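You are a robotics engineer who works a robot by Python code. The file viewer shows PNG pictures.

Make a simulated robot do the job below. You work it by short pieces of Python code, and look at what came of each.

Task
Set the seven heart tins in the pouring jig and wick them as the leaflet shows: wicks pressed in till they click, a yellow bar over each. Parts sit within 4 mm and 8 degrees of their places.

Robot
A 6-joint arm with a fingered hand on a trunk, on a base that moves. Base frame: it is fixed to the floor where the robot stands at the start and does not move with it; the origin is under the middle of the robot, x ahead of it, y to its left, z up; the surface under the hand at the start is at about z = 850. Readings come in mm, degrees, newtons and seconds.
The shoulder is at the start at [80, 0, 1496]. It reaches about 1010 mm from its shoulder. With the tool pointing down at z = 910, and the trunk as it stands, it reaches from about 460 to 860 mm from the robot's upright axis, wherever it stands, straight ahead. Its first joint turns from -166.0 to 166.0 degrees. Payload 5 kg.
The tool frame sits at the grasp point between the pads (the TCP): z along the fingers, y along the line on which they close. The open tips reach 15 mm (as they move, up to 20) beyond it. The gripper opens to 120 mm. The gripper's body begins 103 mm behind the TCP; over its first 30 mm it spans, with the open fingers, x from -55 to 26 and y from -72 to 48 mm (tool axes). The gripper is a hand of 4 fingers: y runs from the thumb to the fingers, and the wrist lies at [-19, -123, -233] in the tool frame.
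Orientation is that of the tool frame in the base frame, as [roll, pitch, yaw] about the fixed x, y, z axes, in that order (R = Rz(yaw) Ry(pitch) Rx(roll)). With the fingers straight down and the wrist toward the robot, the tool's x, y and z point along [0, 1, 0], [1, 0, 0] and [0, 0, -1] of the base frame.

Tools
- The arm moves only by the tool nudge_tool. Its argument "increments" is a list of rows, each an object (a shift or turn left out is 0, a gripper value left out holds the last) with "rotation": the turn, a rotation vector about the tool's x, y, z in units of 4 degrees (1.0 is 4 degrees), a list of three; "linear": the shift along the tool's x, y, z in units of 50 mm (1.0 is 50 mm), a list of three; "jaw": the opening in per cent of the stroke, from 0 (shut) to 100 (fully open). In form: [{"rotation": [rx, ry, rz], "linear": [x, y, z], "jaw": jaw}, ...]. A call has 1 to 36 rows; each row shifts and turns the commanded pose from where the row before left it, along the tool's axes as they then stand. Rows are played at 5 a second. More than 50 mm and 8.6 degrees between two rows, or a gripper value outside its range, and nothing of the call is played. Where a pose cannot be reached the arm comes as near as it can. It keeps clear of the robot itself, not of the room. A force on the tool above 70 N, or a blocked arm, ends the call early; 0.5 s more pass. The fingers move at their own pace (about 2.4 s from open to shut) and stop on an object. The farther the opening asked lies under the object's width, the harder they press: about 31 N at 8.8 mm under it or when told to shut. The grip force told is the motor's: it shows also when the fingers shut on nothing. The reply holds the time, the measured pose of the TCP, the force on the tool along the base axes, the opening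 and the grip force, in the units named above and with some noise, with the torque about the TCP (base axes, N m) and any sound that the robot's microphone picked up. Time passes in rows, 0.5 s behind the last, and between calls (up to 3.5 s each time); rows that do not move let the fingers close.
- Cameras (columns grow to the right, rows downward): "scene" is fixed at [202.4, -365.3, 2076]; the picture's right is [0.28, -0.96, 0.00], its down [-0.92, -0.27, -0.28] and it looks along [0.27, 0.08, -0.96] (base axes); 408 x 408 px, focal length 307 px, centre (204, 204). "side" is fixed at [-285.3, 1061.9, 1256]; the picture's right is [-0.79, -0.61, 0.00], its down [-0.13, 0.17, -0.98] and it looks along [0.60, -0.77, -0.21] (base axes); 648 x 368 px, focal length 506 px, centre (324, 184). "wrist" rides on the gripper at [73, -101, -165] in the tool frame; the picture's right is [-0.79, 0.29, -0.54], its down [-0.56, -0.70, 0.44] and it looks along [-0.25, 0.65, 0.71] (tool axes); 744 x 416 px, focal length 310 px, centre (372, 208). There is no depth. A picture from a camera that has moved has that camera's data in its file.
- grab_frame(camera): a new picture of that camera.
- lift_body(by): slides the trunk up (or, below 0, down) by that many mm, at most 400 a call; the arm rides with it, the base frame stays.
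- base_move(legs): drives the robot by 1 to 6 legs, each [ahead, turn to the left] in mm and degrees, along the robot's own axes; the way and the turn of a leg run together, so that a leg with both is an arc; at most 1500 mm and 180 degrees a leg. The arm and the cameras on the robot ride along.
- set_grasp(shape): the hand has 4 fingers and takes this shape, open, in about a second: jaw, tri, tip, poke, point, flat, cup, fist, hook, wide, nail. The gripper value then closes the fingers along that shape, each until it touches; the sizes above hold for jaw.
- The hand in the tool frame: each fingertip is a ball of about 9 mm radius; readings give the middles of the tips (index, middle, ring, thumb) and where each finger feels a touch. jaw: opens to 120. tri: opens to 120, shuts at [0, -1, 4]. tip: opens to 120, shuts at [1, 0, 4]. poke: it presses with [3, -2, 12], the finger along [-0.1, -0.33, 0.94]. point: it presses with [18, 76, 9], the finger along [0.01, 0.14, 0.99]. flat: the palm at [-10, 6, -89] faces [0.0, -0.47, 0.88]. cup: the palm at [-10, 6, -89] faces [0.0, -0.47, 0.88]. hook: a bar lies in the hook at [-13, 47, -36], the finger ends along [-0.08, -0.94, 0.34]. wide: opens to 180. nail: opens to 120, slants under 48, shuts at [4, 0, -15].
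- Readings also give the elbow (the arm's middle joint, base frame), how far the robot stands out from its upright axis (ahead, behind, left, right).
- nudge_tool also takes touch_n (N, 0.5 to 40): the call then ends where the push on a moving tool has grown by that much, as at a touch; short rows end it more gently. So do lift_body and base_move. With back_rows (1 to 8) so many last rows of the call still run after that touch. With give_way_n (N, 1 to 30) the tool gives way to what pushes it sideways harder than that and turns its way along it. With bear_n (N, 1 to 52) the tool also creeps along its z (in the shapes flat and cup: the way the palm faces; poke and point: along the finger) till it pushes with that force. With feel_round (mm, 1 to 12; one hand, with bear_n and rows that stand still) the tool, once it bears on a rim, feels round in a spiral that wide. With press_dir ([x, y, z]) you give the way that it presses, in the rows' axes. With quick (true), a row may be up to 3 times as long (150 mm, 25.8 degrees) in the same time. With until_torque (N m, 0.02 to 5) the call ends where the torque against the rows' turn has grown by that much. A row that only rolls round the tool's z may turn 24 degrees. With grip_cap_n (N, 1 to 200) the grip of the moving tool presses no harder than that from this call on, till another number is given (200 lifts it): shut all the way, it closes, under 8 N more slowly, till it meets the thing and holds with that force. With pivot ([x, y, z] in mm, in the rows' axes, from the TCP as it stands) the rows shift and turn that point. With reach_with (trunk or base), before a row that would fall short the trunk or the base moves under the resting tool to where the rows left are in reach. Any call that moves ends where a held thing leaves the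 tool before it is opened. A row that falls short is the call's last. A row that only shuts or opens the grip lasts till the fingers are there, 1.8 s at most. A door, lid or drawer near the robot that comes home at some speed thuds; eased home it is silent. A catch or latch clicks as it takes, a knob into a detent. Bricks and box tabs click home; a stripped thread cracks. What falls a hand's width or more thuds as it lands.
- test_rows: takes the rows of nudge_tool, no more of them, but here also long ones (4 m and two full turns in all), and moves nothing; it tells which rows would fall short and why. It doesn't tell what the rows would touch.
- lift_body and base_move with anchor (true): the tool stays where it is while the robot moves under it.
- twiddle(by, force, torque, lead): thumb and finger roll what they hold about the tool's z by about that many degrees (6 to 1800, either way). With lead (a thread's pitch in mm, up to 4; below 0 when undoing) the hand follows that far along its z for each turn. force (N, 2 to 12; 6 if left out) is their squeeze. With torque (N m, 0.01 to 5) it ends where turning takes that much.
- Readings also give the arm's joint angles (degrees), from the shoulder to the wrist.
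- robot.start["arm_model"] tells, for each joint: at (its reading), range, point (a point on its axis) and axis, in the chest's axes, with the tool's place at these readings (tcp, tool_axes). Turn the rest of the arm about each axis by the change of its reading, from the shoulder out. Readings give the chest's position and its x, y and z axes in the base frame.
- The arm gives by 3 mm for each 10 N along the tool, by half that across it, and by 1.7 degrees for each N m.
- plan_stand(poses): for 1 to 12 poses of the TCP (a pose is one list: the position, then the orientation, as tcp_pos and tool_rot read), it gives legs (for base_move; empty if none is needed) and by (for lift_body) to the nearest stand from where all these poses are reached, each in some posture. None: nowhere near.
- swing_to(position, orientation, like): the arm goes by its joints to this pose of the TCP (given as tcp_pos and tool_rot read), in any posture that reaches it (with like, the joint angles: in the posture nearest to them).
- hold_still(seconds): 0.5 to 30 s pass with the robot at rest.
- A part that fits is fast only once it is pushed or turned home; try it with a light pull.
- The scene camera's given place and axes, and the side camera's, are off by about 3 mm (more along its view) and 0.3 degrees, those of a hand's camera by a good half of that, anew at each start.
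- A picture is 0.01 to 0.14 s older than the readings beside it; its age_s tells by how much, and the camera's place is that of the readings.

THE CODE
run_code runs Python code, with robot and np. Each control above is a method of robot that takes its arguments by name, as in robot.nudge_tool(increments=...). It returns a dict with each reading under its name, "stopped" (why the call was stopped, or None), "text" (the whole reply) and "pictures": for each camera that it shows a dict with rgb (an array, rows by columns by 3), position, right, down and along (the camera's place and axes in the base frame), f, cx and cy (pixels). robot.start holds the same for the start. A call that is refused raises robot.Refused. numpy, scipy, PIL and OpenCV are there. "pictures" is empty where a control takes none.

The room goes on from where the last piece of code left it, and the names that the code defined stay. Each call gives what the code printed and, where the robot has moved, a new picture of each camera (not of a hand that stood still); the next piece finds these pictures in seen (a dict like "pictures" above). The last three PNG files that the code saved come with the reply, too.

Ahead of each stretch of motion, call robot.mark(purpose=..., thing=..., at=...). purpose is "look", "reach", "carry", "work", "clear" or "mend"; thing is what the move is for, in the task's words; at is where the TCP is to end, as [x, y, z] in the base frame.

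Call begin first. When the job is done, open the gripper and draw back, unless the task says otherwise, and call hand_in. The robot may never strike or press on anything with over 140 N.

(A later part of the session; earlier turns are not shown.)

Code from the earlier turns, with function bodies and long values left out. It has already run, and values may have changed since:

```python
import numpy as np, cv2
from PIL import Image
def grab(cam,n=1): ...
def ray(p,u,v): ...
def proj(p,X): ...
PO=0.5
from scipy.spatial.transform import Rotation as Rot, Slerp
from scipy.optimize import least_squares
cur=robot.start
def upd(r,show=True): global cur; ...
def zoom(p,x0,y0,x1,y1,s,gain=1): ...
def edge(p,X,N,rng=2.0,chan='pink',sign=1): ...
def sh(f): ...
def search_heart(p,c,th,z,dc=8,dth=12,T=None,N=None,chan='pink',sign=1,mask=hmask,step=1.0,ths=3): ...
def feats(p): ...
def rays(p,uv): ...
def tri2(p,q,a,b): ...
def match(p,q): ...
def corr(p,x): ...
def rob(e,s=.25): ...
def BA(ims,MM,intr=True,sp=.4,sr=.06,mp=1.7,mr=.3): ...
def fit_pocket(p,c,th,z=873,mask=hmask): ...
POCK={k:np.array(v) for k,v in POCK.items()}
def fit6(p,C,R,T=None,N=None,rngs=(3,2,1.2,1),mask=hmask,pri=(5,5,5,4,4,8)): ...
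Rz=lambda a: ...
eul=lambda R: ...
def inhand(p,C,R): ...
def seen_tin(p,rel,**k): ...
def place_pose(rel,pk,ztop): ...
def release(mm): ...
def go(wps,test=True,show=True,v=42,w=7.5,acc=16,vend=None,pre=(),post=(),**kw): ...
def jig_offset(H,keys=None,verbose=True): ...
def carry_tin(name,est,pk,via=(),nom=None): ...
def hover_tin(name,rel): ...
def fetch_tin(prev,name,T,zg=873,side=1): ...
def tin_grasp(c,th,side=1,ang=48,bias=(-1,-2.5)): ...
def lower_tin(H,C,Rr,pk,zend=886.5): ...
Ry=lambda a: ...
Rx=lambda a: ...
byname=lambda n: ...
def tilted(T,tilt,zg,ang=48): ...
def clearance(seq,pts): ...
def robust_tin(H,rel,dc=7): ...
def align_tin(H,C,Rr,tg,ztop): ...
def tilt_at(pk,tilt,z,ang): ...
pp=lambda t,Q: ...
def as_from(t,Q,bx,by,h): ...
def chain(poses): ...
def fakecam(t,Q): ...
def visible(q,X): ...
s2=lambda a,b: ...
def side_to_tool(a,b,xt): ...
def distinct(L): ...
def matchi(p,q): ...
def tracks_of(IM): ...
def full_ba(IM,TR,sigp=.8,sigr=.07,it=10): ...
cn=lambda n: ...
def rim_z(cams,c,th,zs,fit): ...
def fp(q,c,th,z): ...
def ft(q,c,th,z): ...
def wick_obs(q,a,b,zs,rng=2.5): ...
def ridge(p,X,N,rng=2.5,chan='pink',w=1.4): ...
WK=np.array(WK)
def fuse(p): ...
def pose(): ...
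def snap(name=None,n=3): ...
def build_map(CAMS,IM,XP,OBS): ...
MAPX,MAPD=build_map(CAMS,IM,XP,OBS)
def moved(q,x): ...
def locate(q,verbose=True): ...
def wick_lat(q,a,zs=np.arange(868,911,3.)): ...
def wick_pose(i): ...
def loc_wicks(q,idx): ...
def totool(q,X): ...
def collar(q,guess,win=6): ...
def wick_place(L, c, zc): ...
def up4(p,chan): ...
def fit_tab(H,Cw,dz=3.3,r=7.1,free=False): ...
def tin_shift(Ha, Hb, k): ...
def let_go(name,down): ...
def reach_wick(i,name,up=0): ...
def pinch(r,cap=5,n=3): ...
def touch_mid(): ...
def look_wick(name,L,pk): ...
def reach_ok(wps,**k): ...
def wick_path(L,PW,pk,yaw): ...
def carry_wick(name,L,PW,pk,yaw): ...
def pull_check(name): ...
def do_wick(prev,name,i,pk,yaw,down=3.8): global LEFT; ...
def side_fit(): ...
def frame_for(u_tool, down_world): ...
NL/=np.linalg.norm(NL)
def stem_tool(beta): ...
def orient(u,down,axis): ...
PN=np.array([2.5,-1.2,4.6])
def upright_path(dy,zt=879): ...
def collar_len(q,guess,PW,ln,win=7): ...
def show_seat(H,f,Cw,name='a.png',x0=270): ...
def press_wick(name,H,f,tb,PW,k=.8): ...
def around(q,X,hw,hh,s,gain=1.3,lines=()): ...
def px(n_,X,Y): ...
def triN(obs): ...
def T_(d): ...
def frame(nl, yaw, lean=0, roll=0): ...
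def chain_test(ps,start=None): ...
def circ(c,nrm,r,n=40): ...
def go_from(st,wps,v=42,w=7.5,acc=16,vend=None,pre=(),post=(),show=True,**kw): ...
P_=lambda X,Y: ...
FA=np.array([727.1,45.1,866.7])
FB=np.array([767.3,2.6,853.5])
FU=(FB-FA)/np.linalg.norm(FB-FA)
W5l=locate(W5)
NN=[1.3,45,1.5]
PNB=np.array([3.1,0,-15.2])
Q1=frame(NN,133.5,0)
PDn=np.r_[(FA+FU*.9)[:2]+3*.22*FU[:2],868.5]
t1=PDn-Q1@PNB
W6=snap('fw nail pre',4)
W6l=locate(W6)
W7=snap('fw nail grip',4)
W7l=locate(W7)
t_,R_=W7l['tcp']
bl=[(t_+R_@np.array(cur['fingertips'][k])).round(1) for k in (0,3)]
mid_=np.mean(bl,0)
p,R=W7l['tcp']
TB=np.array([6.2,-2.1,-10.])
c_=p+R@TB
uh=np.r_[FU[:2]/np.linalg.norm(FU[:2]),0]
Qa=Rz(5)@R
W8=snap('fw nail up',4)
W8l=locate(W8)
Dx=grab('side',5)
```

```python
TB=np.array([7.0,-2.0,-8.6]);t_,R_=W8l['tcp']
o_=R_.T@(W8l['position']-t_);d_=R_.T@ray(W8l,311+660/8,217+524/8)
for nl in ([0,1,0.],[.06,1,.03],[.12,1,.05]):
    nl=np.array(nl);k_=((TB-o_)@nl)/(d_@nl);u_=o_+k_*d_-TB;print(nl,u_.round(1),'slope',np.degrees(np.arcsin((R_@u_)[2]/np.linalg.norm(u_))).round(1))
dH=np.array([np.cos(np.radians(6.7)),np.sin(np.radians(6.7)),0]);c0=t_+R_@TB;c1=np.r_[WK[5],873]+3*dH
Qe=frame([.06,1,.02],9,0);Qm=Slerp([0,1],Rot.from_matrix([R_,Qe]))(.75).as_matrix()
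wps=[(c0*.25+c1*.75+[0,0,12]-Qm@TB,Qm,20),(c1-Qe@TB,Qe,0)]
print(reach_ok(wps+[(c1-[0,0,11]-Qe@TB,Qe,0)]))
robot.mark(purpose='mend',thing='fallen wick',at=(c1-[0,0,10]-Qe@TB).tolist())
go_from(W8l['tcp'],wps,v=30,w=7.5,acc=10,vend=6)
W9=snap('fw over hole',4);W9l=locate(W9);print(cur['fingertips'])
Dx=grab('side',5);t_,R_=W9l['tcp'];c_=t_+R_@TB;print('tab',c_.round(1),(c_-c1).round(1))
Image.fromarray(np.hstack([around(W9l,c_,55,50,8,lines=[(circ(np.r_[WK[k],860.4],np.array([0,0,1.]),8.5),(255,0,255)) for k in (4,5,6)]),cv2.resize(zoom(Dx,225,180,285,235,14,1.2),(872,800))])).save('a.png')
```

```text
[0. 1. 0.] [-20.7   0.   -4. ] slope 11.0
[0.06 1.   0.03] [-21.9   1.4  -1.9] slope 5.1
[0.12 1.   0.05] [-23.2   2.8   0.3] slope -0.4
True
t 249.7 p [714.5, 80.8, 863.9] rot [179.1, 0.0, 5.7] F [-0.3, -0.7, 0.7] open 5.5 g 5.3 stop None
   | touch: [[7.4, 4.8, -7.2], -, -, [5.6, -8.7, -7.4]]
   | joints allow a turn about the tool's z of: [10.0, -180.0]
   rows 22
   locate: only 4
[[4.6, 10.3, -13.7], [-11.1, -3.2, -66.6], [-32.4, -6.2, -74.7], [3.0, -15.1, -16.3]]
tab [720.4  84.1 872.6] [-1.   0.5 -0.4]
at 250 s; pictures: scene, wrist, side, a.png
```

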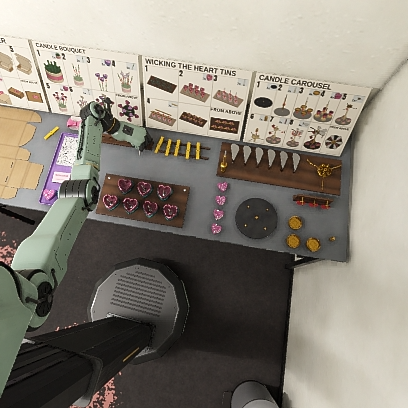

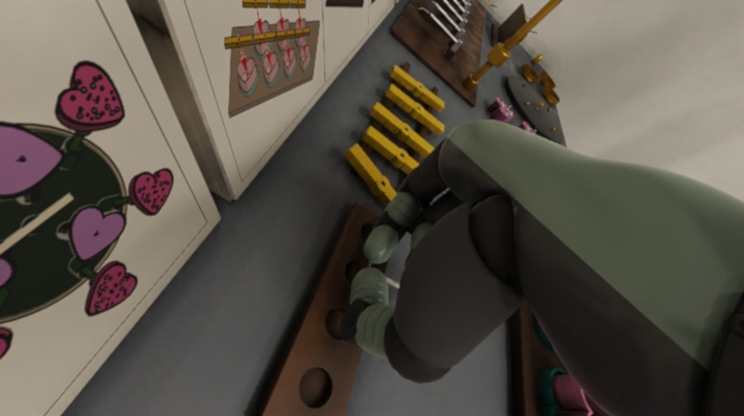

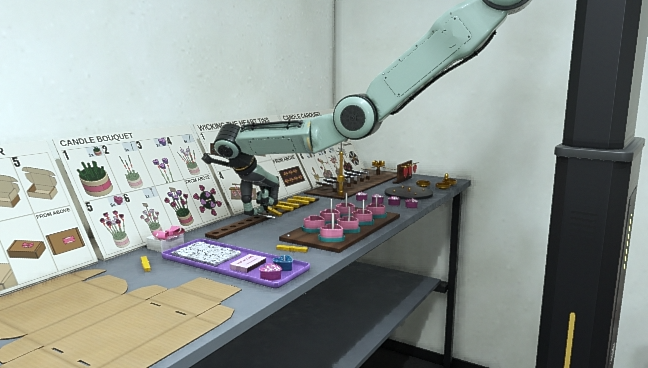

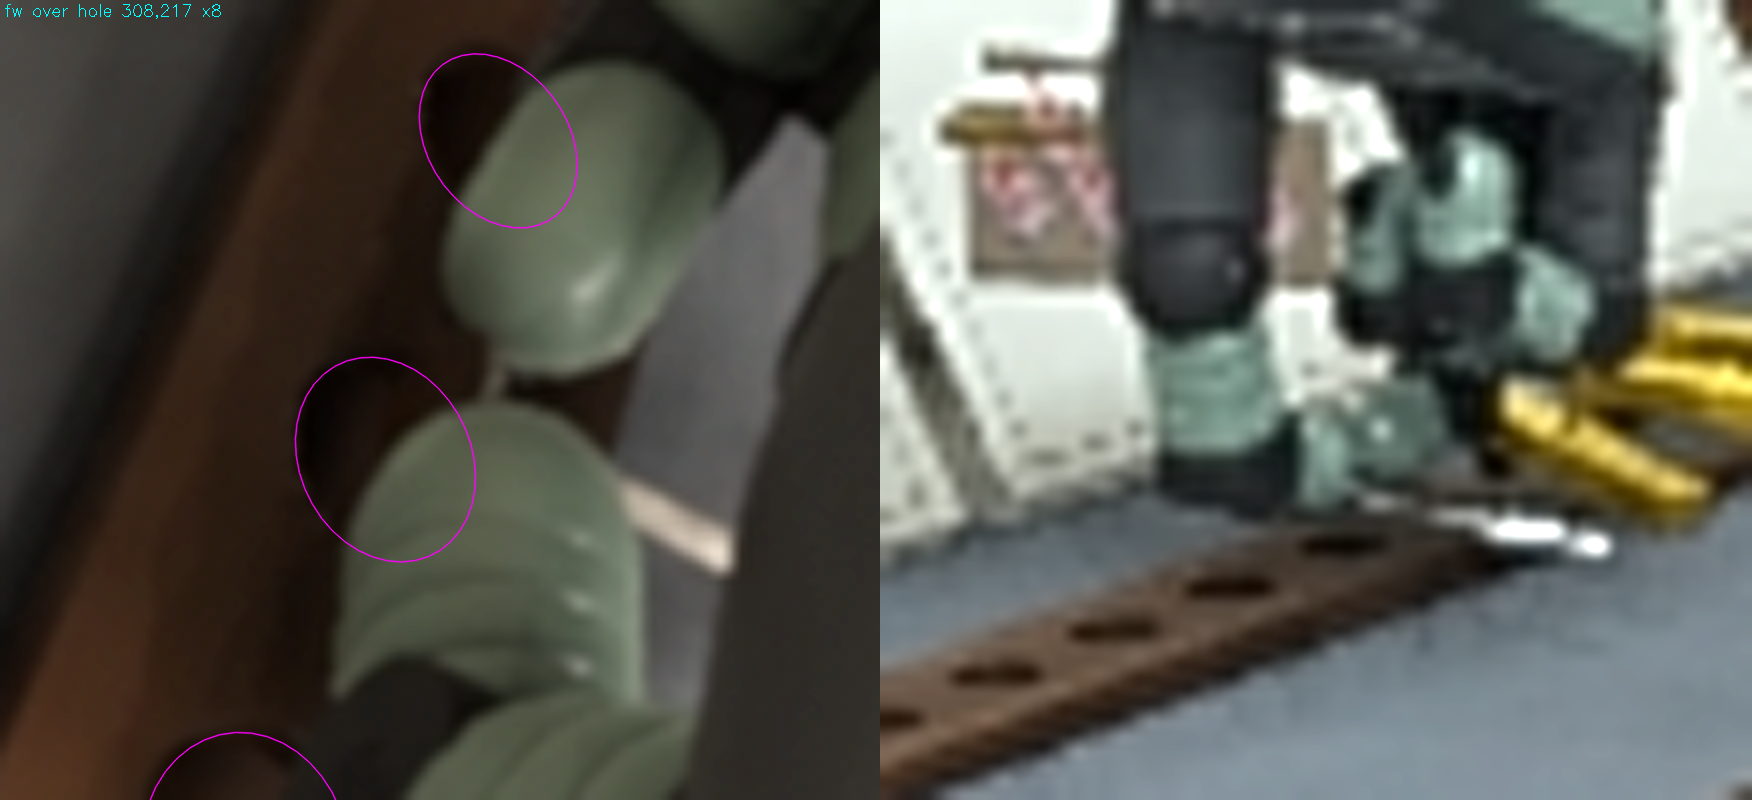

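```python
TB=np.array([6.5,-2.0,-7.4]);t_,R_=W9l['tcp'];c2=np.r_[c1[:2],862.3]
go_from(W9l['tcp'],[(c2+[0,0,7]-R_@TB,R_,2),(c2-R_@TB,R_,0)],v=3.5,acc=4,vend=.9,touch_n=1.2)
W10=snap('fw laid',4);print(cur['fingertips'])
Dx=grab('side',5);t_,R_=W10['tcp'];c_=t_+R_@TB;print('tab',c_.round(1),(c_-c2).round(1))
Image.fromarray(np.hstack([around(W10,c_,55,50,8,gain=1.8,lines=[(circ(np.r_[WK[k],860.4],np.array([0,0,1.]),8.5),(255,0,255)) for k in (4,5,6)]),cv2.resize(zoom(Dx,225,180,285,235,14,1.2),(872,800))])).save('a.png')
```

```text
t 251.2 p [717.2, 80.4, 855.7] rot [179.1, 0.0, 5.8] F [0.5, -0.1, 0.9] open 5.5 g 5.0 stop None
   | touch: [[7.8, 5.7, -6.7], -, -, [6.1, -8.3, -8.0]]
   | joints allow a turn about the tool's z of: [10.0, -170.0]
   rows 5
[[4.6, 10.3, -13.7], [-11.1, -3.2, -66.6], [-32.4, -6.2, -74.7], [3.0, -15.1, -16.3]]
tab [723.2  84.  863.2] [1.8 0.4 0.9]
at 251 s; pictures: scene, wrist, side, a.png
```

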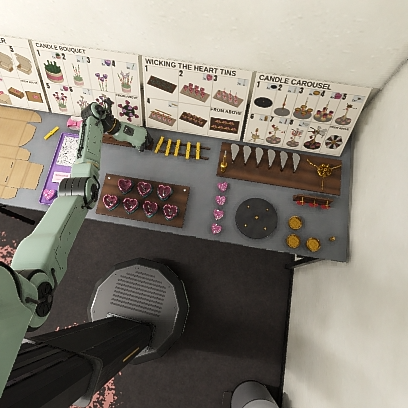

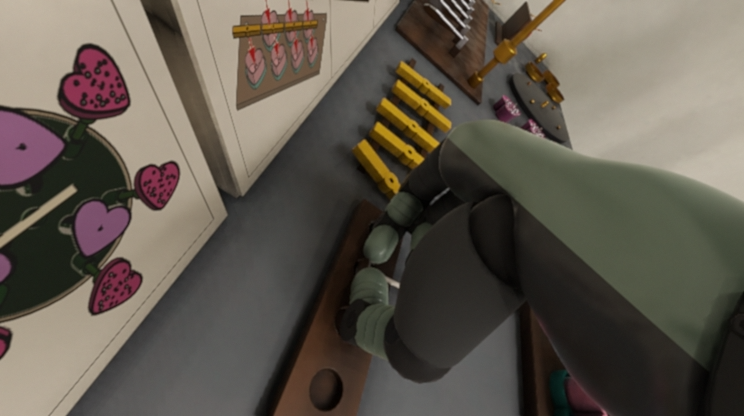

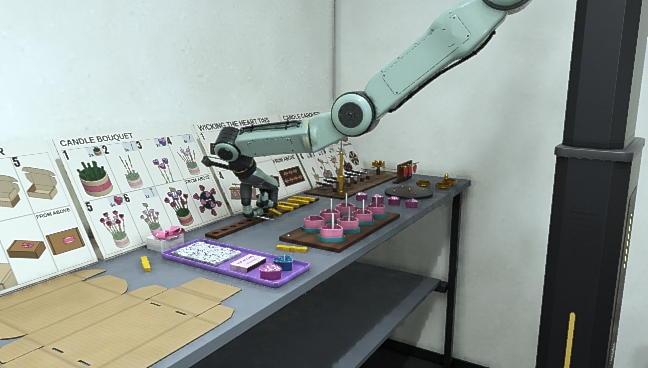

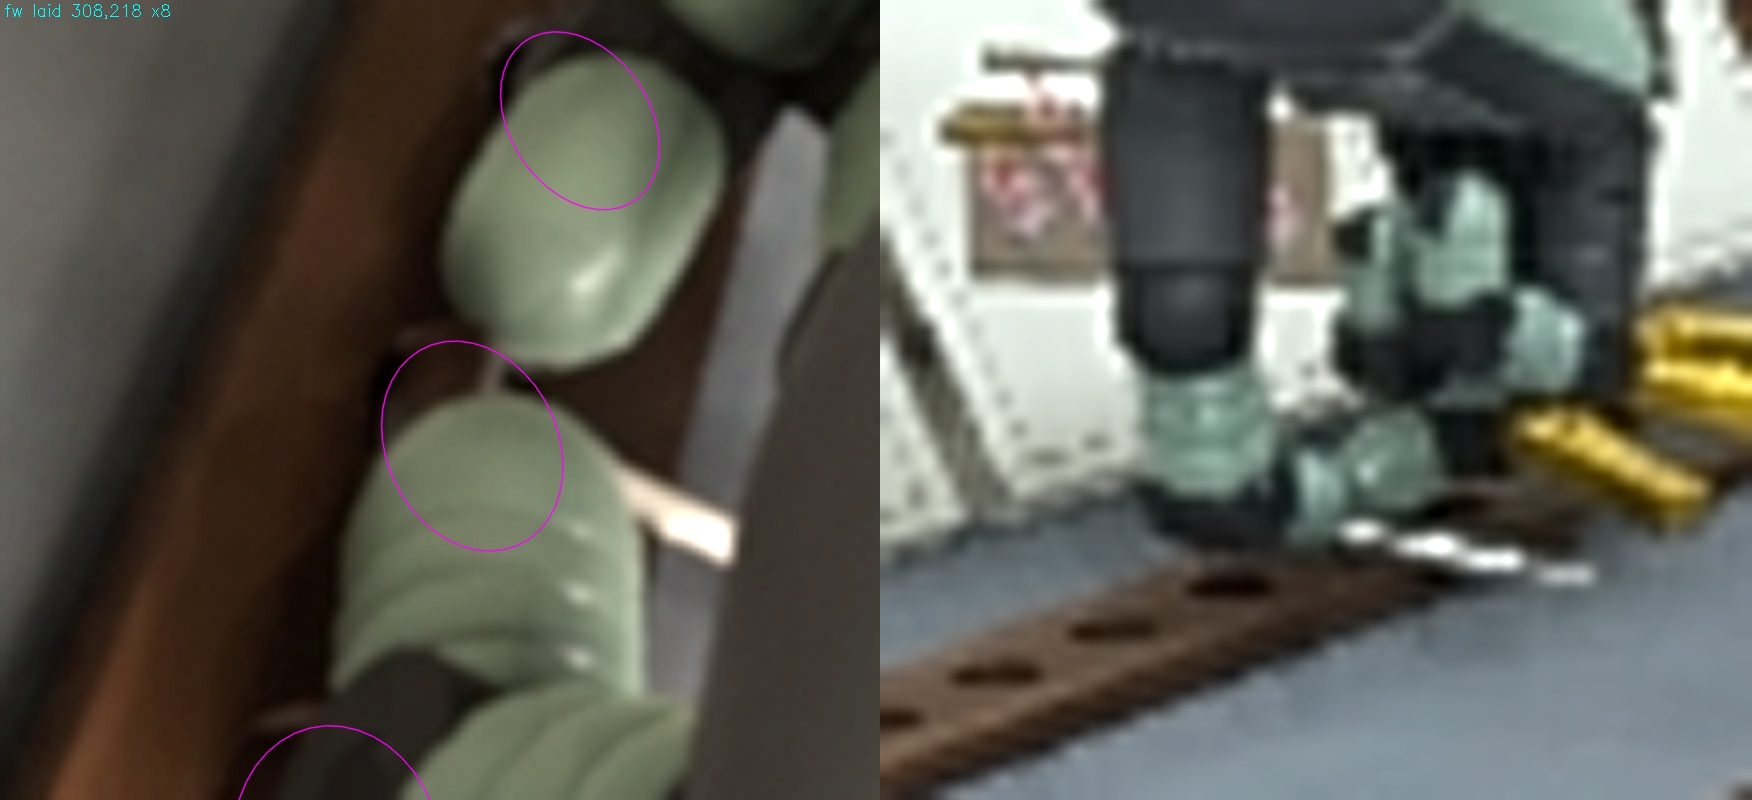

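```python
p,R=W10['tcp'];P3=np.r_[WK[5],862.3]-41*dH;Q3=frame(NL,7.5,-41);t3=P3-Q3@PN
robot.mark(purpose='mend',thing='fallen wick',at=t3.tolist())
go_from((p,R),[(p+[0,0,22],R,10,17),(t3+[0,0,30],Q3,0,17)],v=25,w=7.5,acc=10,pre=[{'jaw':17/1.2},{}])
upd(robot.set_grasp(shape='tip'))
W11=snap('fw stem open',4);W11l=locate(W11)
Dx=grab('side',5);c_=np.r_[WK[5],862.3]+3.9*dH
Image.fromarray(np.hstack([around(W11l,c_-20*dH,55,50,8,gain=1.4,lines=[(circ(np.r_[WK[k],860.4],np.array([0,0,1.]),8.5),(255,0,255)) for k in (4,5,6)]+[([c_,c_-60*dH],(0,255,0))]),cv2.resize(zoom(Dx,225,180,285,235,14,1.2),(872,800))])).save('a.png')
```

```text
t 254.4 p [673.1, 76.7, 894.1] rot [-178.0, -41.5, -5.6] F [-0.4, 0.1, 0.4] open 17.8 g 0.1 stop None
   | joints allow a turn about the tool's z of: [50.0, -90.0]
   rows 11
t 255.3 p [673.0, 76.6, 893.8] rot [-178.0, -41.6, -5.7] F [0.2, -0.6, -0.2] open 109.3 g 0.1 stop None
   locate 32 [ 0.04 -0.09  0.83 -0.02 -0.01  0.02] sd [0.3  0.39 0.34] med 0.22
at 257 s; pictures: scene, wrist, side, a.png
```

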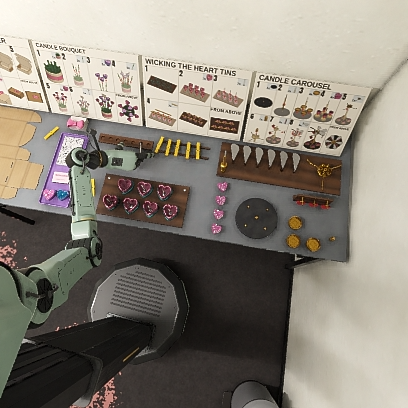

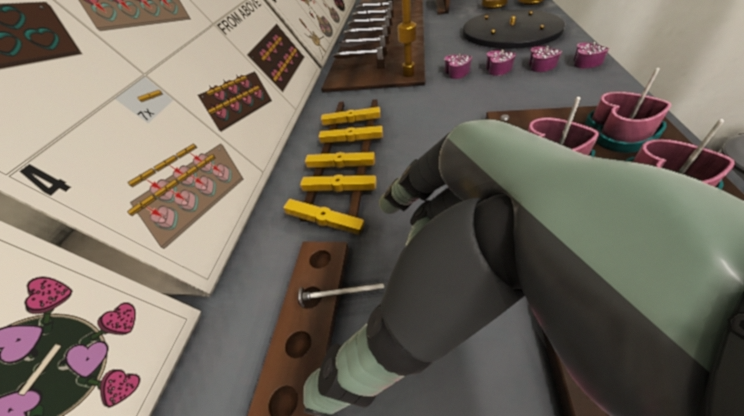

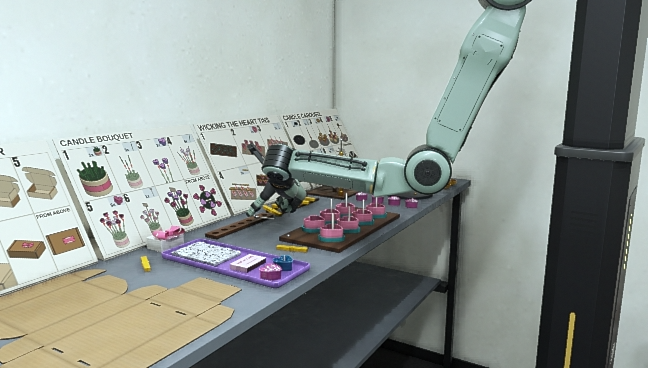

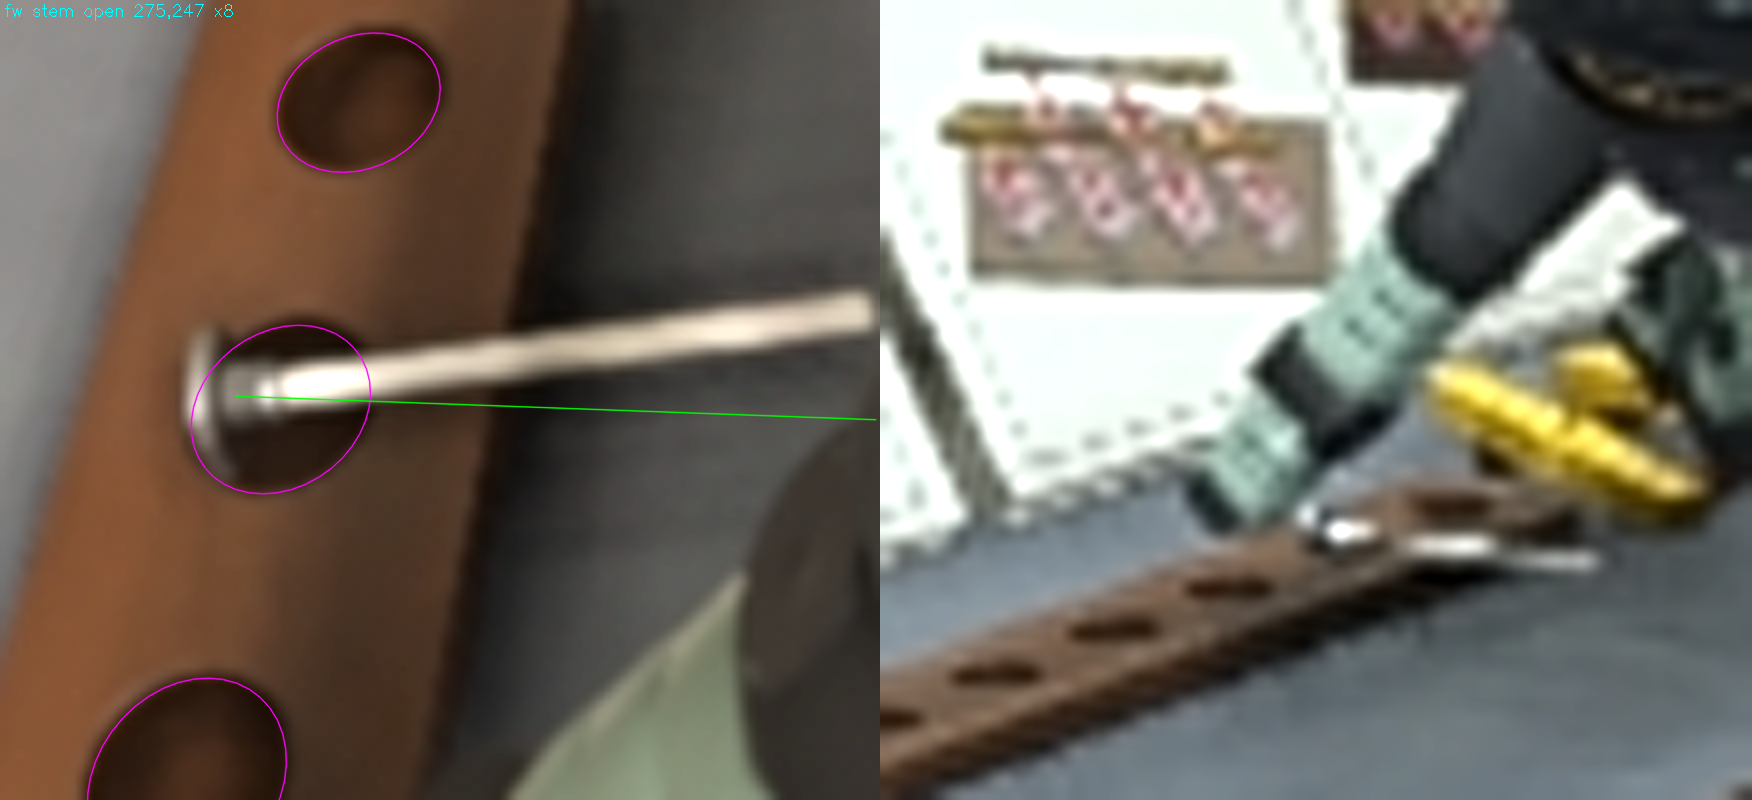

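```python
q=W11l;Dx=grab('side',8)
SP=lambda X,Y:np.array([225+(X-880)/872*60,180+Y/800*55])
holes={6:SP(1455,505),4:SP(1230,587),3:SP(1113,630),2:SP(995,675)}
offs=np.array([holes[k]-proj(Dx,np.r_[WK[k],860.4]) for k in holes]);print(offs.round(2));offS=offs.mean(0)
Image.fromarray(np.hstack([zoom(q,285,270,395,320,9,1.2),cv2.resize(zoom(Dx,250,205,280,225,25,1.0),(675,450))])).save('a.png')
# side: stem centre per column
g_=Dx['f32'].min(-1) if 'f32' in Dx else Dx['rgb'].astype(float).min(-1);sp_=[]
for x in range(262,274):
    y0=int(round(SP(0,525)[1]+(x-SP(1320,0)[0])*38/275*(872/60)/(800/55)-.5));col=g_[y0-2:y0+3,x];w=np.clip(col-np.maximum(col[0],col[-1]),0,None);sp_.append((x+.5,y0-2+.5+(w*np.arange(5)).sum()/w.sum()))
sp_=np.array(sp_);print(sp_.round(2).tolist(),PO)
g_=q['f32'].min(-1);wp_=[]
for x in range(324,381,3):
    y0=int(round(247+(390-(x-275)*8*0+0)/8-(x-315)*(78/550)-.5));col=g_[y0-6:y0+7,x];w=np.clip(col-np.maximum(col[0],col[-1])-15,0,None);wp_.append((x+.5,y0-6+.5+(w*np.arange(13)).sum()/w.sum()))
wp_=np.array(wp_);print(wp_.round(2).tolist())
def dline(cam,a,b,P):
    a,b=proj(cam,a),proj(cam,b);t=(b-a)/np.linalg.norm(b-a);return t[0]*(P-a)[:,1]-t[1]*(P-a)[:,0]
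def res(x):
    a,b=x[:3],x[3:]
    return np.r_[dline(q,a,b,wp_)/.3,dline(Dx,a,b,sp_-offS)/.5,(proj(q,a)-[275+190/8,247+402/8])/.7,(proj(q,b)[0]-(275+872/8))/.7,(np.linalg.norm(a-b)-60)/1.5]
s=least_squares(res,np.r_[c_,c_-60*dH]);FA,FB=s.x[:3],s.x[3:];FU=(FB-FA)/np.linalg.norm(FB-FA);print(FA.round(2),FB.round(2),np.linalg.norm(FA-FB).round(1),'dir',np.degrees(np.arctan2(FU[1],FU[0])).round(1),'slope',np.degrees(np.arcsin(FU[2])).round(1),s.fun.round(1))
```

```text
[[ 0.9  -0.4 ]
 [ 0.38 -0.36]
 [ 0.33 -0.37]
 [ 0.55 -0.37]]
[[262.5, 217.41], [263.5, 217.48], [264.5, 217.53], [265.5, 217.5], [266.5, 217.51], [267.5, 217.78], [268.5, 218.5], [269.5, 218.5], [270.5, 218.5], [271.5, 218.54], [272.5, 218.6], [273.5, 218.67]] 0.5
[[324.5, 293.71], [327.5, 293.15], [330.5, 292.7], [333.5, 292.35], [336.5, 291.92], [339.5, 291.67], [342.5, 291.07], [345.5, 290.67], [348.5, 290.4], [351.5, 290.12], [354.5, 289.87], [357.5, 289.36], [360.5, 288.83], [363.5, 288.45], [366.5, 288.15], [369.5, 287.92], [372.5, 287.39], [375.5, 287.03], [378.5, 286.49]]
[724.98  85.69 864.84] [665.69  65.47 860.87] 62.8 dir -161.2 slope -3.6 [ 0.5 -0.1 -0.3 -0.2 -0.3  0.2 -0.5 -0.6 -0.2  0.2  0.6  0.2 -0.3 -0.2  0.   0.6  0.1  0.2 -0.3  0.6  0.4  0.2 -0.2 -0.5 -0.3  0.8  0.5  0.1 -0.1 -0.3 -0.5  0.6 -0.6
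 -0.6  1.8]
at 259 s; pictures: a.png
```

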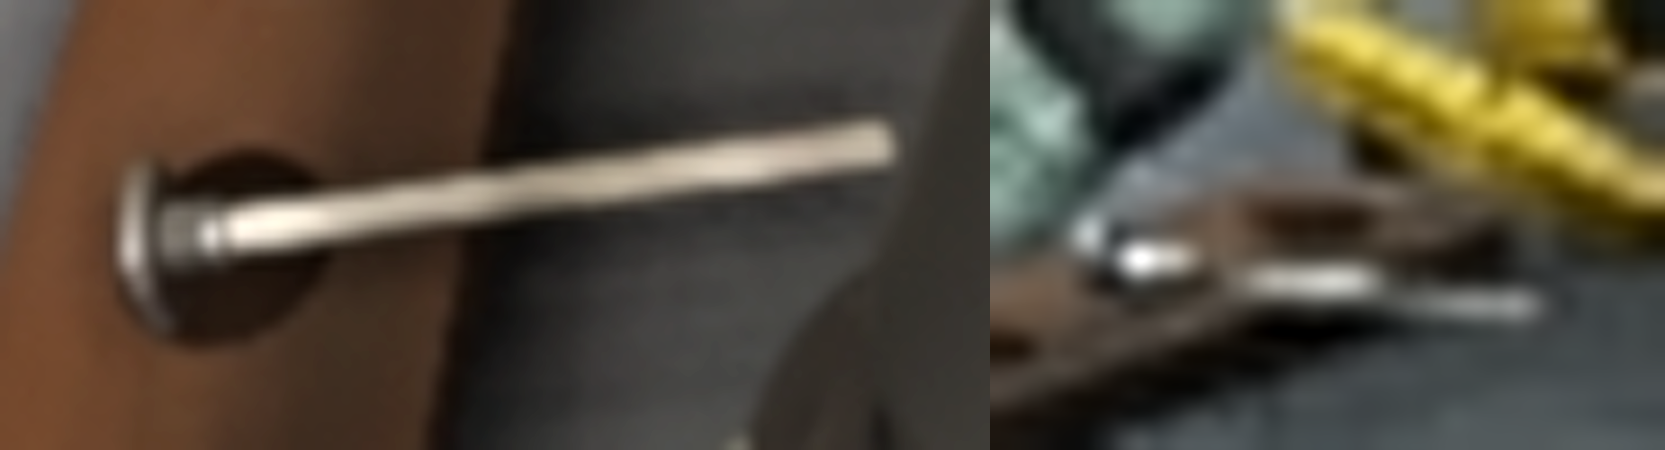

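```python
def res(x):
    a,b=x[:3],x[3:];u=(b-a)/np.linalg.norm(b-a);se=(-20-(a[:2]-WK[5])@dH[:2])/(u@dH)
    return np.r_[dline(q,a,b,wp_)/.3,dline(Dx,a,b,sp_-offS)/.7,(proj(q,a)-[301.4,296.5])/.7,(proj(q,b)[0]-(275+872/8))/.7,(np.linalg.norm(a-b)-60)/1.5,((a+se*u)[2]-862.0)/.3,(a[2]-863.3)/1.]
s=least_squares(res,np.r_[FA,FB]);FA,FB=s.x[:3],s.x[3:];FU=(FB-FA)/np.linalg.norm(FB-FA);print(FA.round(2),FB.round(2),np.linalg.norm(FA-FB).round(1),'dir',np.degrees(np.arctan2(FU[1],FU[0])).round(1),'slope',np.degrees(np.arcsin(FU[2])).round(1),s.fun[-18:].round(1))
yw=np.degrees(np.arctan2(-FU[1],-FU[0]));PN2=np.array([2.2,-1.4,4.1])
P3=FA+44.5*FU;Q3=frame(NL,yw,-41,2.);t3=P3-Q3@PN2;print(P3,yw,eul(Q3))
for y4 in (60,75,90):
    Q4=frame(NL,y4,50);print(y4,chain_test([(t3,Q3),(t3+[0,0,40],Q3),(np.array([600,75,960.]),frame(NL,(yw+y4)/2,0)),(np.r_[POCK['B1'],945]-Q4@PN,Q4),(np.r_[POCK['B1'],908]-Q4@PN,Q4)]).split('\n')[0])
robot.mark(purpose='mend',thing='fallen wick',at=t3.tolist())
go_from(W11l['tcp'],[(t3+[0,0,20],Q3,6,14),(t3+[0,0,.3],Q3,0,14)],v=4.5,w=3,acc=4,vend=.8,touch_n=1.5)
W12=snap('fw stem pre',4);W12l=locate(W12);print(cur['fingertips'])
t_,R_=W12l['tcp'];print('pinch point off',(t_+R_@PN2-P3).round(2))
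Dx2=grab('side',5)
Image.fromarray(np.hstack([around(W12l,FA+25*FU,55,50,8,gain=1.4,lines=[(circ(np.r_[WK[k],860.4],np.array([0,0,1.]),8.5),(255,0,255)) for k in (4,5,6)]+[([FA,FB],(0,255,0))]),cv2.resize(zoom(Dx2,240,180,300,235,14,1.2),(872,800))])).save('a.png')
```

```text
[724.08  84.3  863.02] [665.54  65.46 860.9 ] 61.5 dir -162.2 slope -2.0 [ 0.  -0.1 -0.2 -0.4 -0.6 -0.4  0.4  0.2 -0.  -0.2 -0.3 -0.4  0.3 -0.1 -0.4  1.   0.4 -0.3]
[681.74694582  70.67446487 861.48568509] 17.844973826220215 [-175.6  -40.9    3.2]
60 every row is in reach
75 every row is in reach
90 every row is in reach
t 264.4 p [677.6, 68.5, 864.9] rot [-175.9, -41.0, 3.2] F [-0.9, -0.1, 1.7] open 11.1 g 0.2 stop stopped in row 11: the force on the tool changed by as much as was asked; the commanded pose now lies on the row's line, as far along as the tool got
   | touch: [[-4.6, 16.1, 14.9], -, -, -]
   | joints allow a turn about the tool's z of: [70.0, -70.0]
   | stopped in row 11: the force on the tool changed by as much as was asked; the commanded pose now lies on the row's line, as far along as the tool got
   rows 11
   locate 18 [ 0.23  0.1   0.11 -0.   -0.01 -0.  ] sd [0.32 0.39 0.33] med 0.23
[[2.3, 14.9, 5.4], [-12.4, -4.5, -55.6], [-33.1, -9.9, -65.9], [0.2, -17.6, 4.4]]
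pinch point off [0.01 0.1  2.52]
at 264 s; pictures: scene, wrist, side, a.png
```

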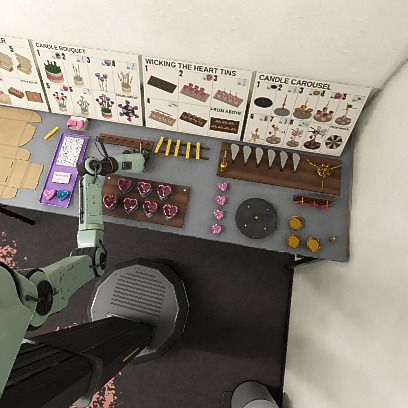

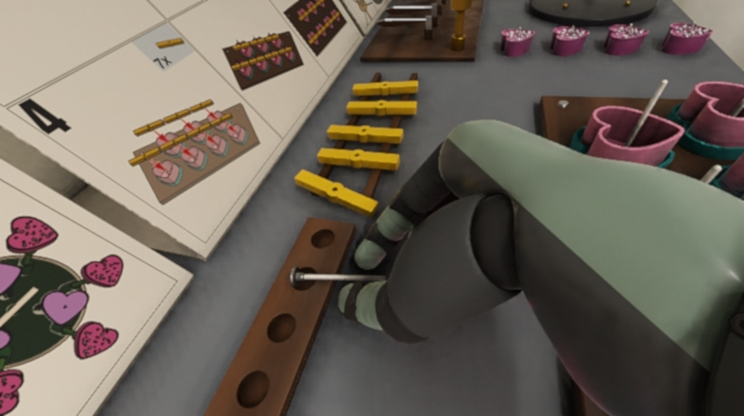

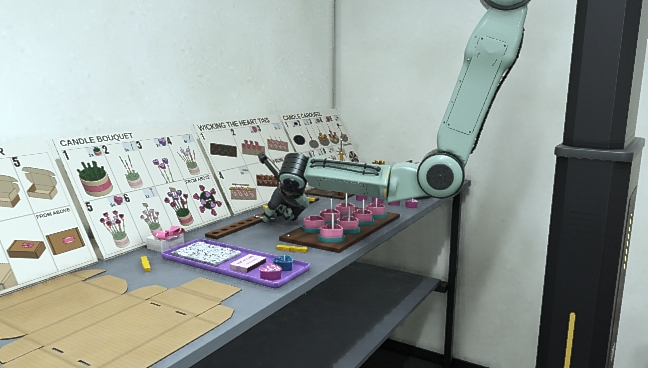

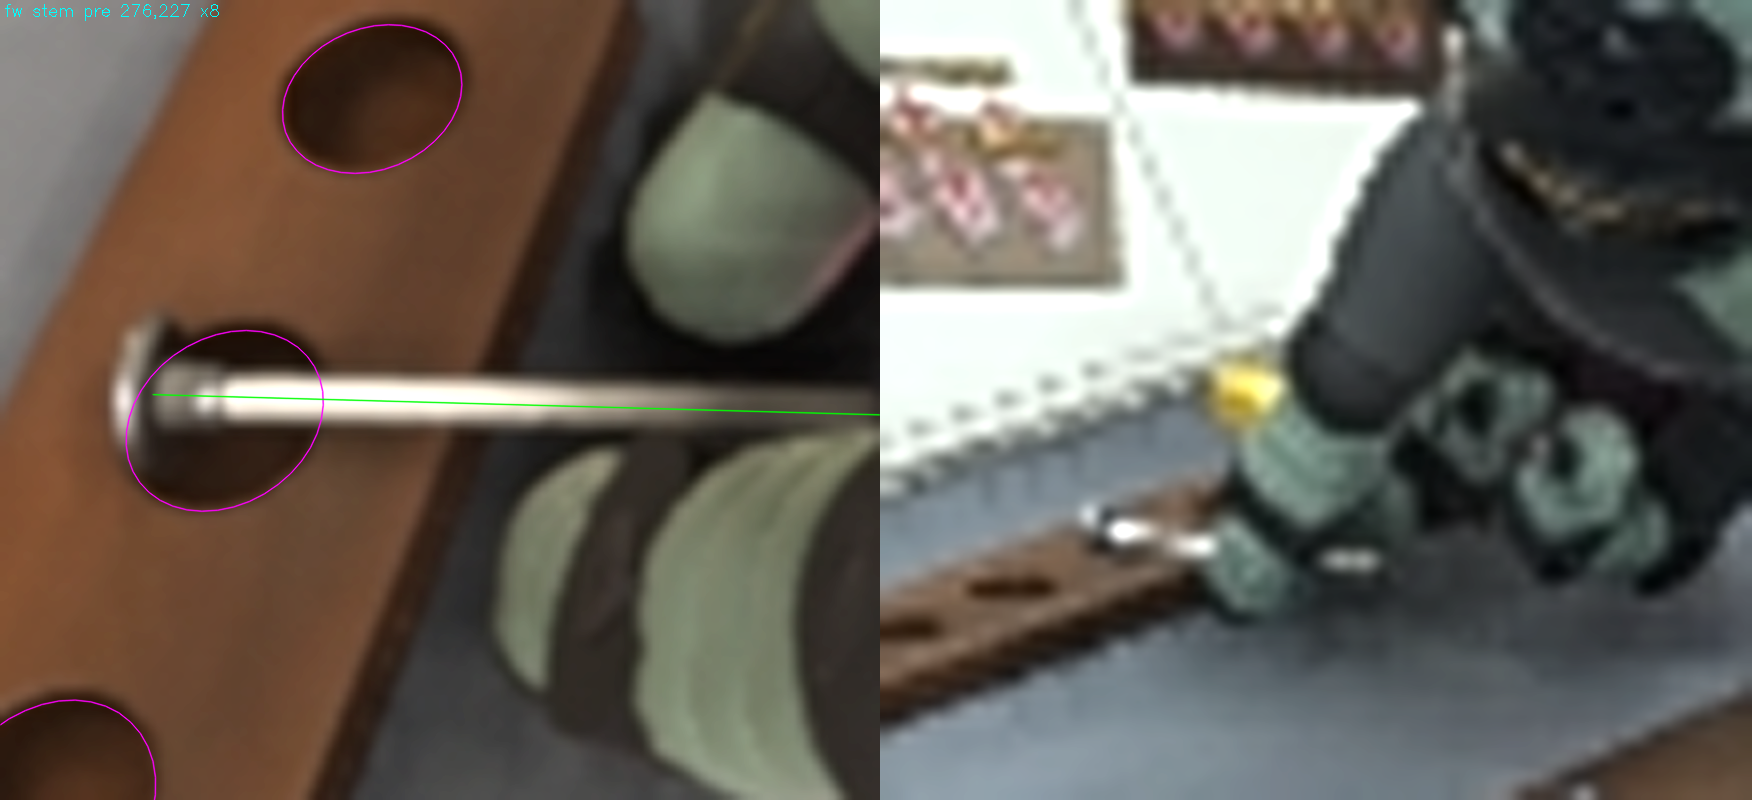

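```python
q2=W12l;t_,R_=q2['tcp']
for nm_,v_ in (('index',[2.3,14.9,5.4]),('thumb',[.2,-17.6,4.4]),('nail i',[-4.6,16.1,14.9]),('index shut',[3,7.3,5.0]),('thumb shut',[0,-10.3,2.8]),('thumb nail',np.array([.2,-17.6,4.4])+[-5,-3.6,12.2])): print(nm_,(t_+R_@np.array(v_)).round(2))
# holes refine this camera, then the stem from three views
def hole_res(q,ks):
    out=[]
    for k in ks:
        c=np.r_[WK[k],860.4];X=circ(c,np.array([0,0,1.]),8.5,36);N=(X-c)/8.5;o,st,uv=edge(q,X,N,1.5,'lum');ok=st>2.5
        J=np.c_[N[:,:2],np.ones(36)];s=least_squares(lambda x:(J@x-o)[ok],np.zeros(3),loss='cauchy',f_scale=.3);out.append((k,ok.sum(),s.x.round(2)))
    return out
print(hole_res(W11l,(3,4,6)));print(hole_res(W12l,(3,4,6)))
g_=q2['f32'].min(-1);wp2=[]
for x in range(320,372,3):
    y0=276;col=g_[y0-5:y0+6,x];w=np.clip(col-np.maximum(col[0],col[-1])-10,0,None);wp2.append((x+.5,y0-5+.5+(w*np.arange(11)).sum()/w.sum()))
wp2=np.array(wp2);print(dline(q2,FA,FB,wp2).round(2))
print([(k,np.round(np.median(v),2)) for k,v in (('bench pts',MAPX[(MAPX[:,2]<856)&(MAPX[:,2]>845)&(MAPX[:,0]>540)&(MAPX[:,0]<800),2]),)])
```

```text
index [684.34  54.73 862.21]
thumb [678.79  86.81 863.34]
nail i [685.44  54.27 850.47]
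index shut [683.83  62.26 863.38]
thumb shut [678.34  79.38 864.02]
thumb nail [682.58  91.49 851.08]
[(3, np.int64(25), array([ 0.01, -0.12,  0.36])), (4, np.int64(36), array([ 0.03, -0.06,  0.4 ])), (6, np.int64(36), array([-0.19, -0.36,  0.36]))]
[(3, np.int64(36), array([ 0.3 , -0.15,  0.48])), (4, np.int64(36), array([ 0.29, -0.22,  0.4 ])), (6, np.int64(36), array([-0.03, -0.49,  0.34]))]
[-0.25 -0.29 -0.29 -0.33 -0.41 -0.5  -0.44 -0.41 -0.61 -0.51 -0.5  -0.57 -0.7  -0.65 -0.75 -0.88 -0.82 -0.71]
[('bench pts', np.float64(854.0))]
at 264 s; pictures: none, as the robot has not moved
```

```python
dn=R_.T@np.array([0,0,-1.]);sh_=R_.T@np.array([.1,-.4,0])
upd(robot.nudge_tool(increments=[{'jaw':6.5/1.2,'linear':(sh_/50).tolist()},{}],grip_cap_n=4.5));print(cur['fingertips'])
upd(robot.nudge_tool(increments=[{'linear':(dn*.5/50).tolist()}]*3,touch_n=1.2))
upd(robot.nudge_tool(increments=[{'jaw':0}]+[{}]*3,grip_cap_n=4.5));print(cur['fingertips'])
W13=snap('fw stem grip',4);W13l=locate(W13);t_,R_=W13l['tcp'];tm,nt=touch_mid();up_=R_.T@[0,0,1.]
bm=np.mean([cur['fingertips'][0],cur['fingertips'][3]],0);print('touch',tm,'ball mid',bm,'world',(t_+R_@bm).round(1),'stem below line by',((bm-tm)@up_).round(2))
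Image.fromarray(around(W13l,FA+25*FU,55,50,8,gain=1.4,lines=[([FA,FB],(0,255,0))])).save('a.png')
```

```text
t 265.5 p [677.5, 68.4, 864.8] rot [-175.9, -40.9, 3.3] F [-0.1, 0.0, 0.5] open 6.5 g 2.7 stop None
   | touch: [[-3.4, 10.8, 12.2], -, -, -]
   | joints allow a turn about the tool's z of: [70.0, -70.0]
[[3.2, 9.5, 4.0], [-11.9, -3.9, -62.1], [-33.4, -6.6, -72.4], [1.1, -11.2, 3.5]]
t 266.7 p [677.5, 68.5, 865.1] rot [-175.9, -40.9, 3.3] F [-1.0, -0.4, 0.9] open 5.7 g 2.7 stop stopped in row 3: the force on the tool changed by as much as was asked; the commanded pose now lies on the row's line, as far along as the tool got
   | touch: [[0.5, 2.5, 4.8], -, -, [-3.0, -7.1, 9.3]]
   | joints allow a turn about the tool's z of: [70.0, -70.0]
   | stopped in row 3: the force on the tool changed by as much as was asked; the commanded pose now lies on the row's line, as far along as the tool got
t 267.6 p [677.6, 68.5, 865.0] rot [-175.9, -40.9, 3.3] F [-0.5, 0.1, 1.3] open 5.7 g 3.2 stop None
   | mean force: [-0.18, 0.0, 0.47]
   | touch: [[0.0, 2.5, 5.1], -, -, [-1.9, -5.4, 8.0]]
   | joints allow a turn about the tool's z of: [70.0, -70.0]
[[3.2, 9.3, 4.2], [-10.7, -3.8, -63.0], [-32.8, -7.5, -71.5], [0.9, -10.1, 2.9]]
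   locate 17 [ 0.66  0.05  0.16  0.   -0.01  0.  ] sd [0.31 0.41 0.33] med 0.19
touch [-0.95 -1.45  6.55] ball mid [ 2.05 -0.4   3.55] world [682.   69.9 863.4] stem below line by 4.17
at 268 s; pictures: scene, wrist, side, a.png
```

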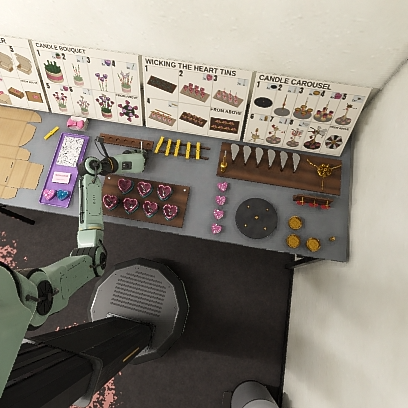

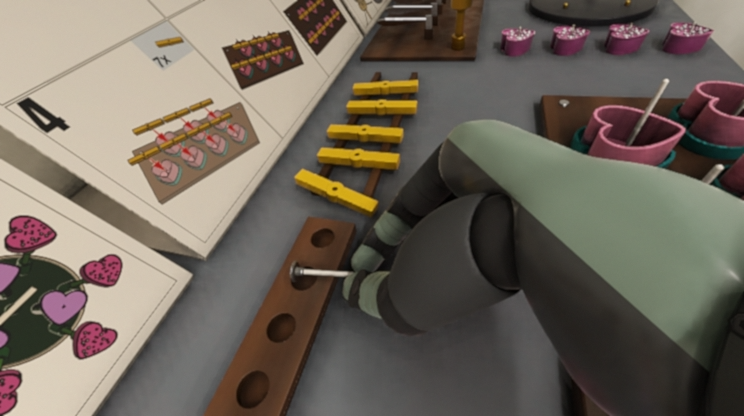

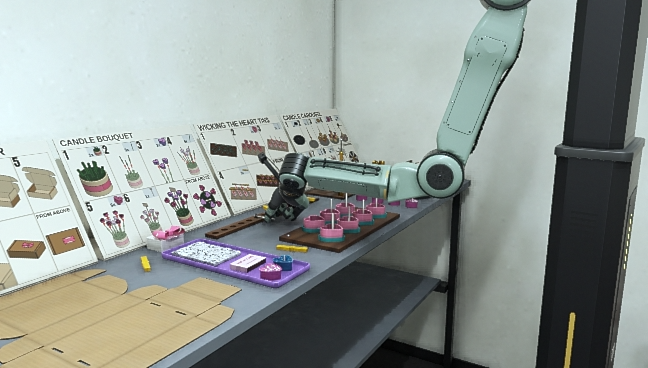

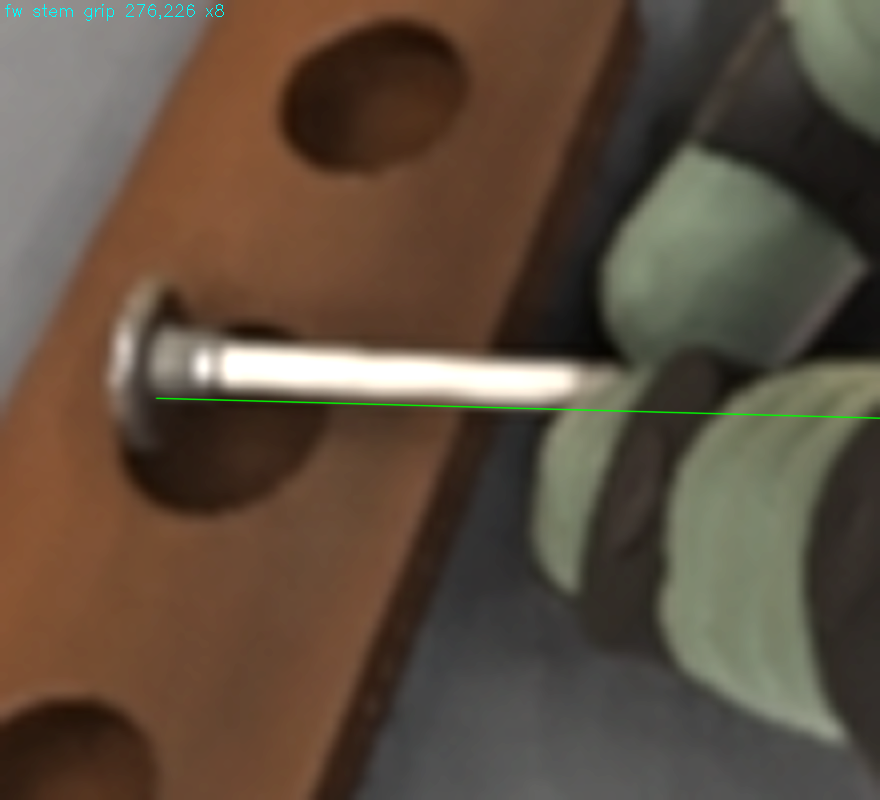

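```python
def stem_px(q,xs,y0,hw=6):
    g_=q['f32'].min(-1);out=[]
    for x in xs:
        y=int(y0(x));col=g_[y-hw:y+hw+1,x];w=np.clip(col-np.maximum(col[0],col[-1])-10,0,None);out.append((x+.5,y-hw+.5+(w*np.arange(2*hw+1)).sum()/w.sum()))
    return np.array(out)
w3=stem_px(W13,range(308,346,2),lambda x:272);co=np.polyfit(w3[:,0],w3[:,1],1);print(co)
def plane_tool(q,co,x0,x1):
    t,R=q['tcp'];o=R.T@(q['position']-t);a=R.T@ray(q,x0,np.polyval(co,x0));b=R.T@ray(q,x1,np.polyval(co,x1));n=np.cross(a,b);return o,n/np.linalg.norm(n)
o_,n_=plane_tool(W13,co,310,345);print('n',n_.round(2),'n.up',(n_@up_).round(2),'ball mid to plane',((bm-o_)@n_).round(2))
for nm_,b_ in (('i',cur['fingertips'][0]),('t',cur['fingertips'][3])): print(nm_,((np.array(b_)-o_)@n_).round(2))
Dx3=grab('side',8)
Image.fromarray(np.hstack([zoom(Dx2,250,205,285,230,22,1.1),zoom(Dx3,250,205,285,230,22,1.1)])).save('a.png')
for D_ in (Dx,Dx2,Dx3):
    g_=D_['f32'].min(-1) if 'f32' in D_ else D_['rgb'].astype(float).min(-1);print(g_[214:222,254:277].round().astype(int))
```

```text
[  0.05826073 253.90426679]
n [-0.45 -0.84  0.31] n.up -0.48 ball mid to plane 0.04
i -8.41
t 8.49
[[129 111 110 100  80  74  76  49  27  23  24  19  26  56  63  57  59  62  45  45  46  24   7]
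 [188  66  98  96  84  73  75  61  36  22  26  24  33  59  60  64  46  27  17  46  56  32  26]
 [100 102 255 208 165  84  80  73  75  67  67  72  67  44  29  20  12  10  17  44  60  46  35]
 [ 41  28  90  68  52  40  80 118 163 173 193 202 166  89  50  53  38  41  40  56  51  55  62]
 [ 64  56  39  44  50  62  64  62  57  62  76  72  70  71  88 106 126 139 135 140  90  54  62]
 [ 52  56  59  64  74  52  34  11   0   0   3   1   8  19  37  53  57  67  72  81  66  62  64]
 [ 54  61  50  38  20  10   9   9  12  13  13  31  40  54  54  62  67  64  64  65  64  67  67]
 [ 41  25  13  10   8   9  14  11  17  38  50  57  66  69  70  67  68  66  64  66  67  67  68]]
[[131 113 105  92  71  72  75  51  32  23  23  21  55  89 100 101  94  74  59  29  46  64  46]
 [173  62  98  93  77  72  72  58  39  64  61  23  20  35  74  95  74  41  24  36  39  51  44]
 [ 97 102 255 215 156 105 106  84  89 106 119  65  21  20  33  44  27  20  26  28  35  46  42]
 [ 42  30  90  77  74  99 152 194 207 104  92 111  58  24  26  19  23  38  36  39  26  40  43]
 [ 62  63  47  44  57  69  78  87  99  89  77  87  92  61  24  16  67 121 111 119  58  38  40]
 [ 64  68  70  73  77  61  43  21  61  90  72  97  74  70  44  31  28  40  45  53  30  45  40]
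 [ 66  71  61  49  23  18  16  14  28  67  82  66  62  59  32  38  30  29  30  33  29  34  40]
 [ 56  40  18  17  14  22  19  21  21  26  74  71  66  50  39  32  28  30  29  27  34  39  37]]
[[131  72  64  92  72  65  60  46  27  25  29  32  19  23  58  93  93  86  67  51  28  30   9]
 [151  70  90  89  86  82  77  57  48  39  42  89  60  19  20  46  77  63  31  23  34  37  10]
 [ 82  29  53 123 191 184 173 122 152 151  87 103 112  58  20  21  33  22  20  22  42  42  22]
 [ 30  20  15  31  56  57  78 102 183 249 175  88  86  86  58  23  16  21  44  33  28  41  45]
 [ 60  64  53  50  60  62  66  63  68  85  83  67  91  76  85  48  21  75 137 108  71  43  43]
 [ 63  66  67  72  78  60  46  17  14  15  42  64  62  68  63  48  47  38  55  62  79  46  43]
 [ 65  70  61  48  24  16  15  11  19  22  24  48  77  74  57  38  39  20  22  32  43  41  43]
 [ 56  41  20  17  17  21  18  20  22  41  39  20  33  58  55  38  36  28  25  31  37  38  40]]
at 268 s; pictures: a.png
```

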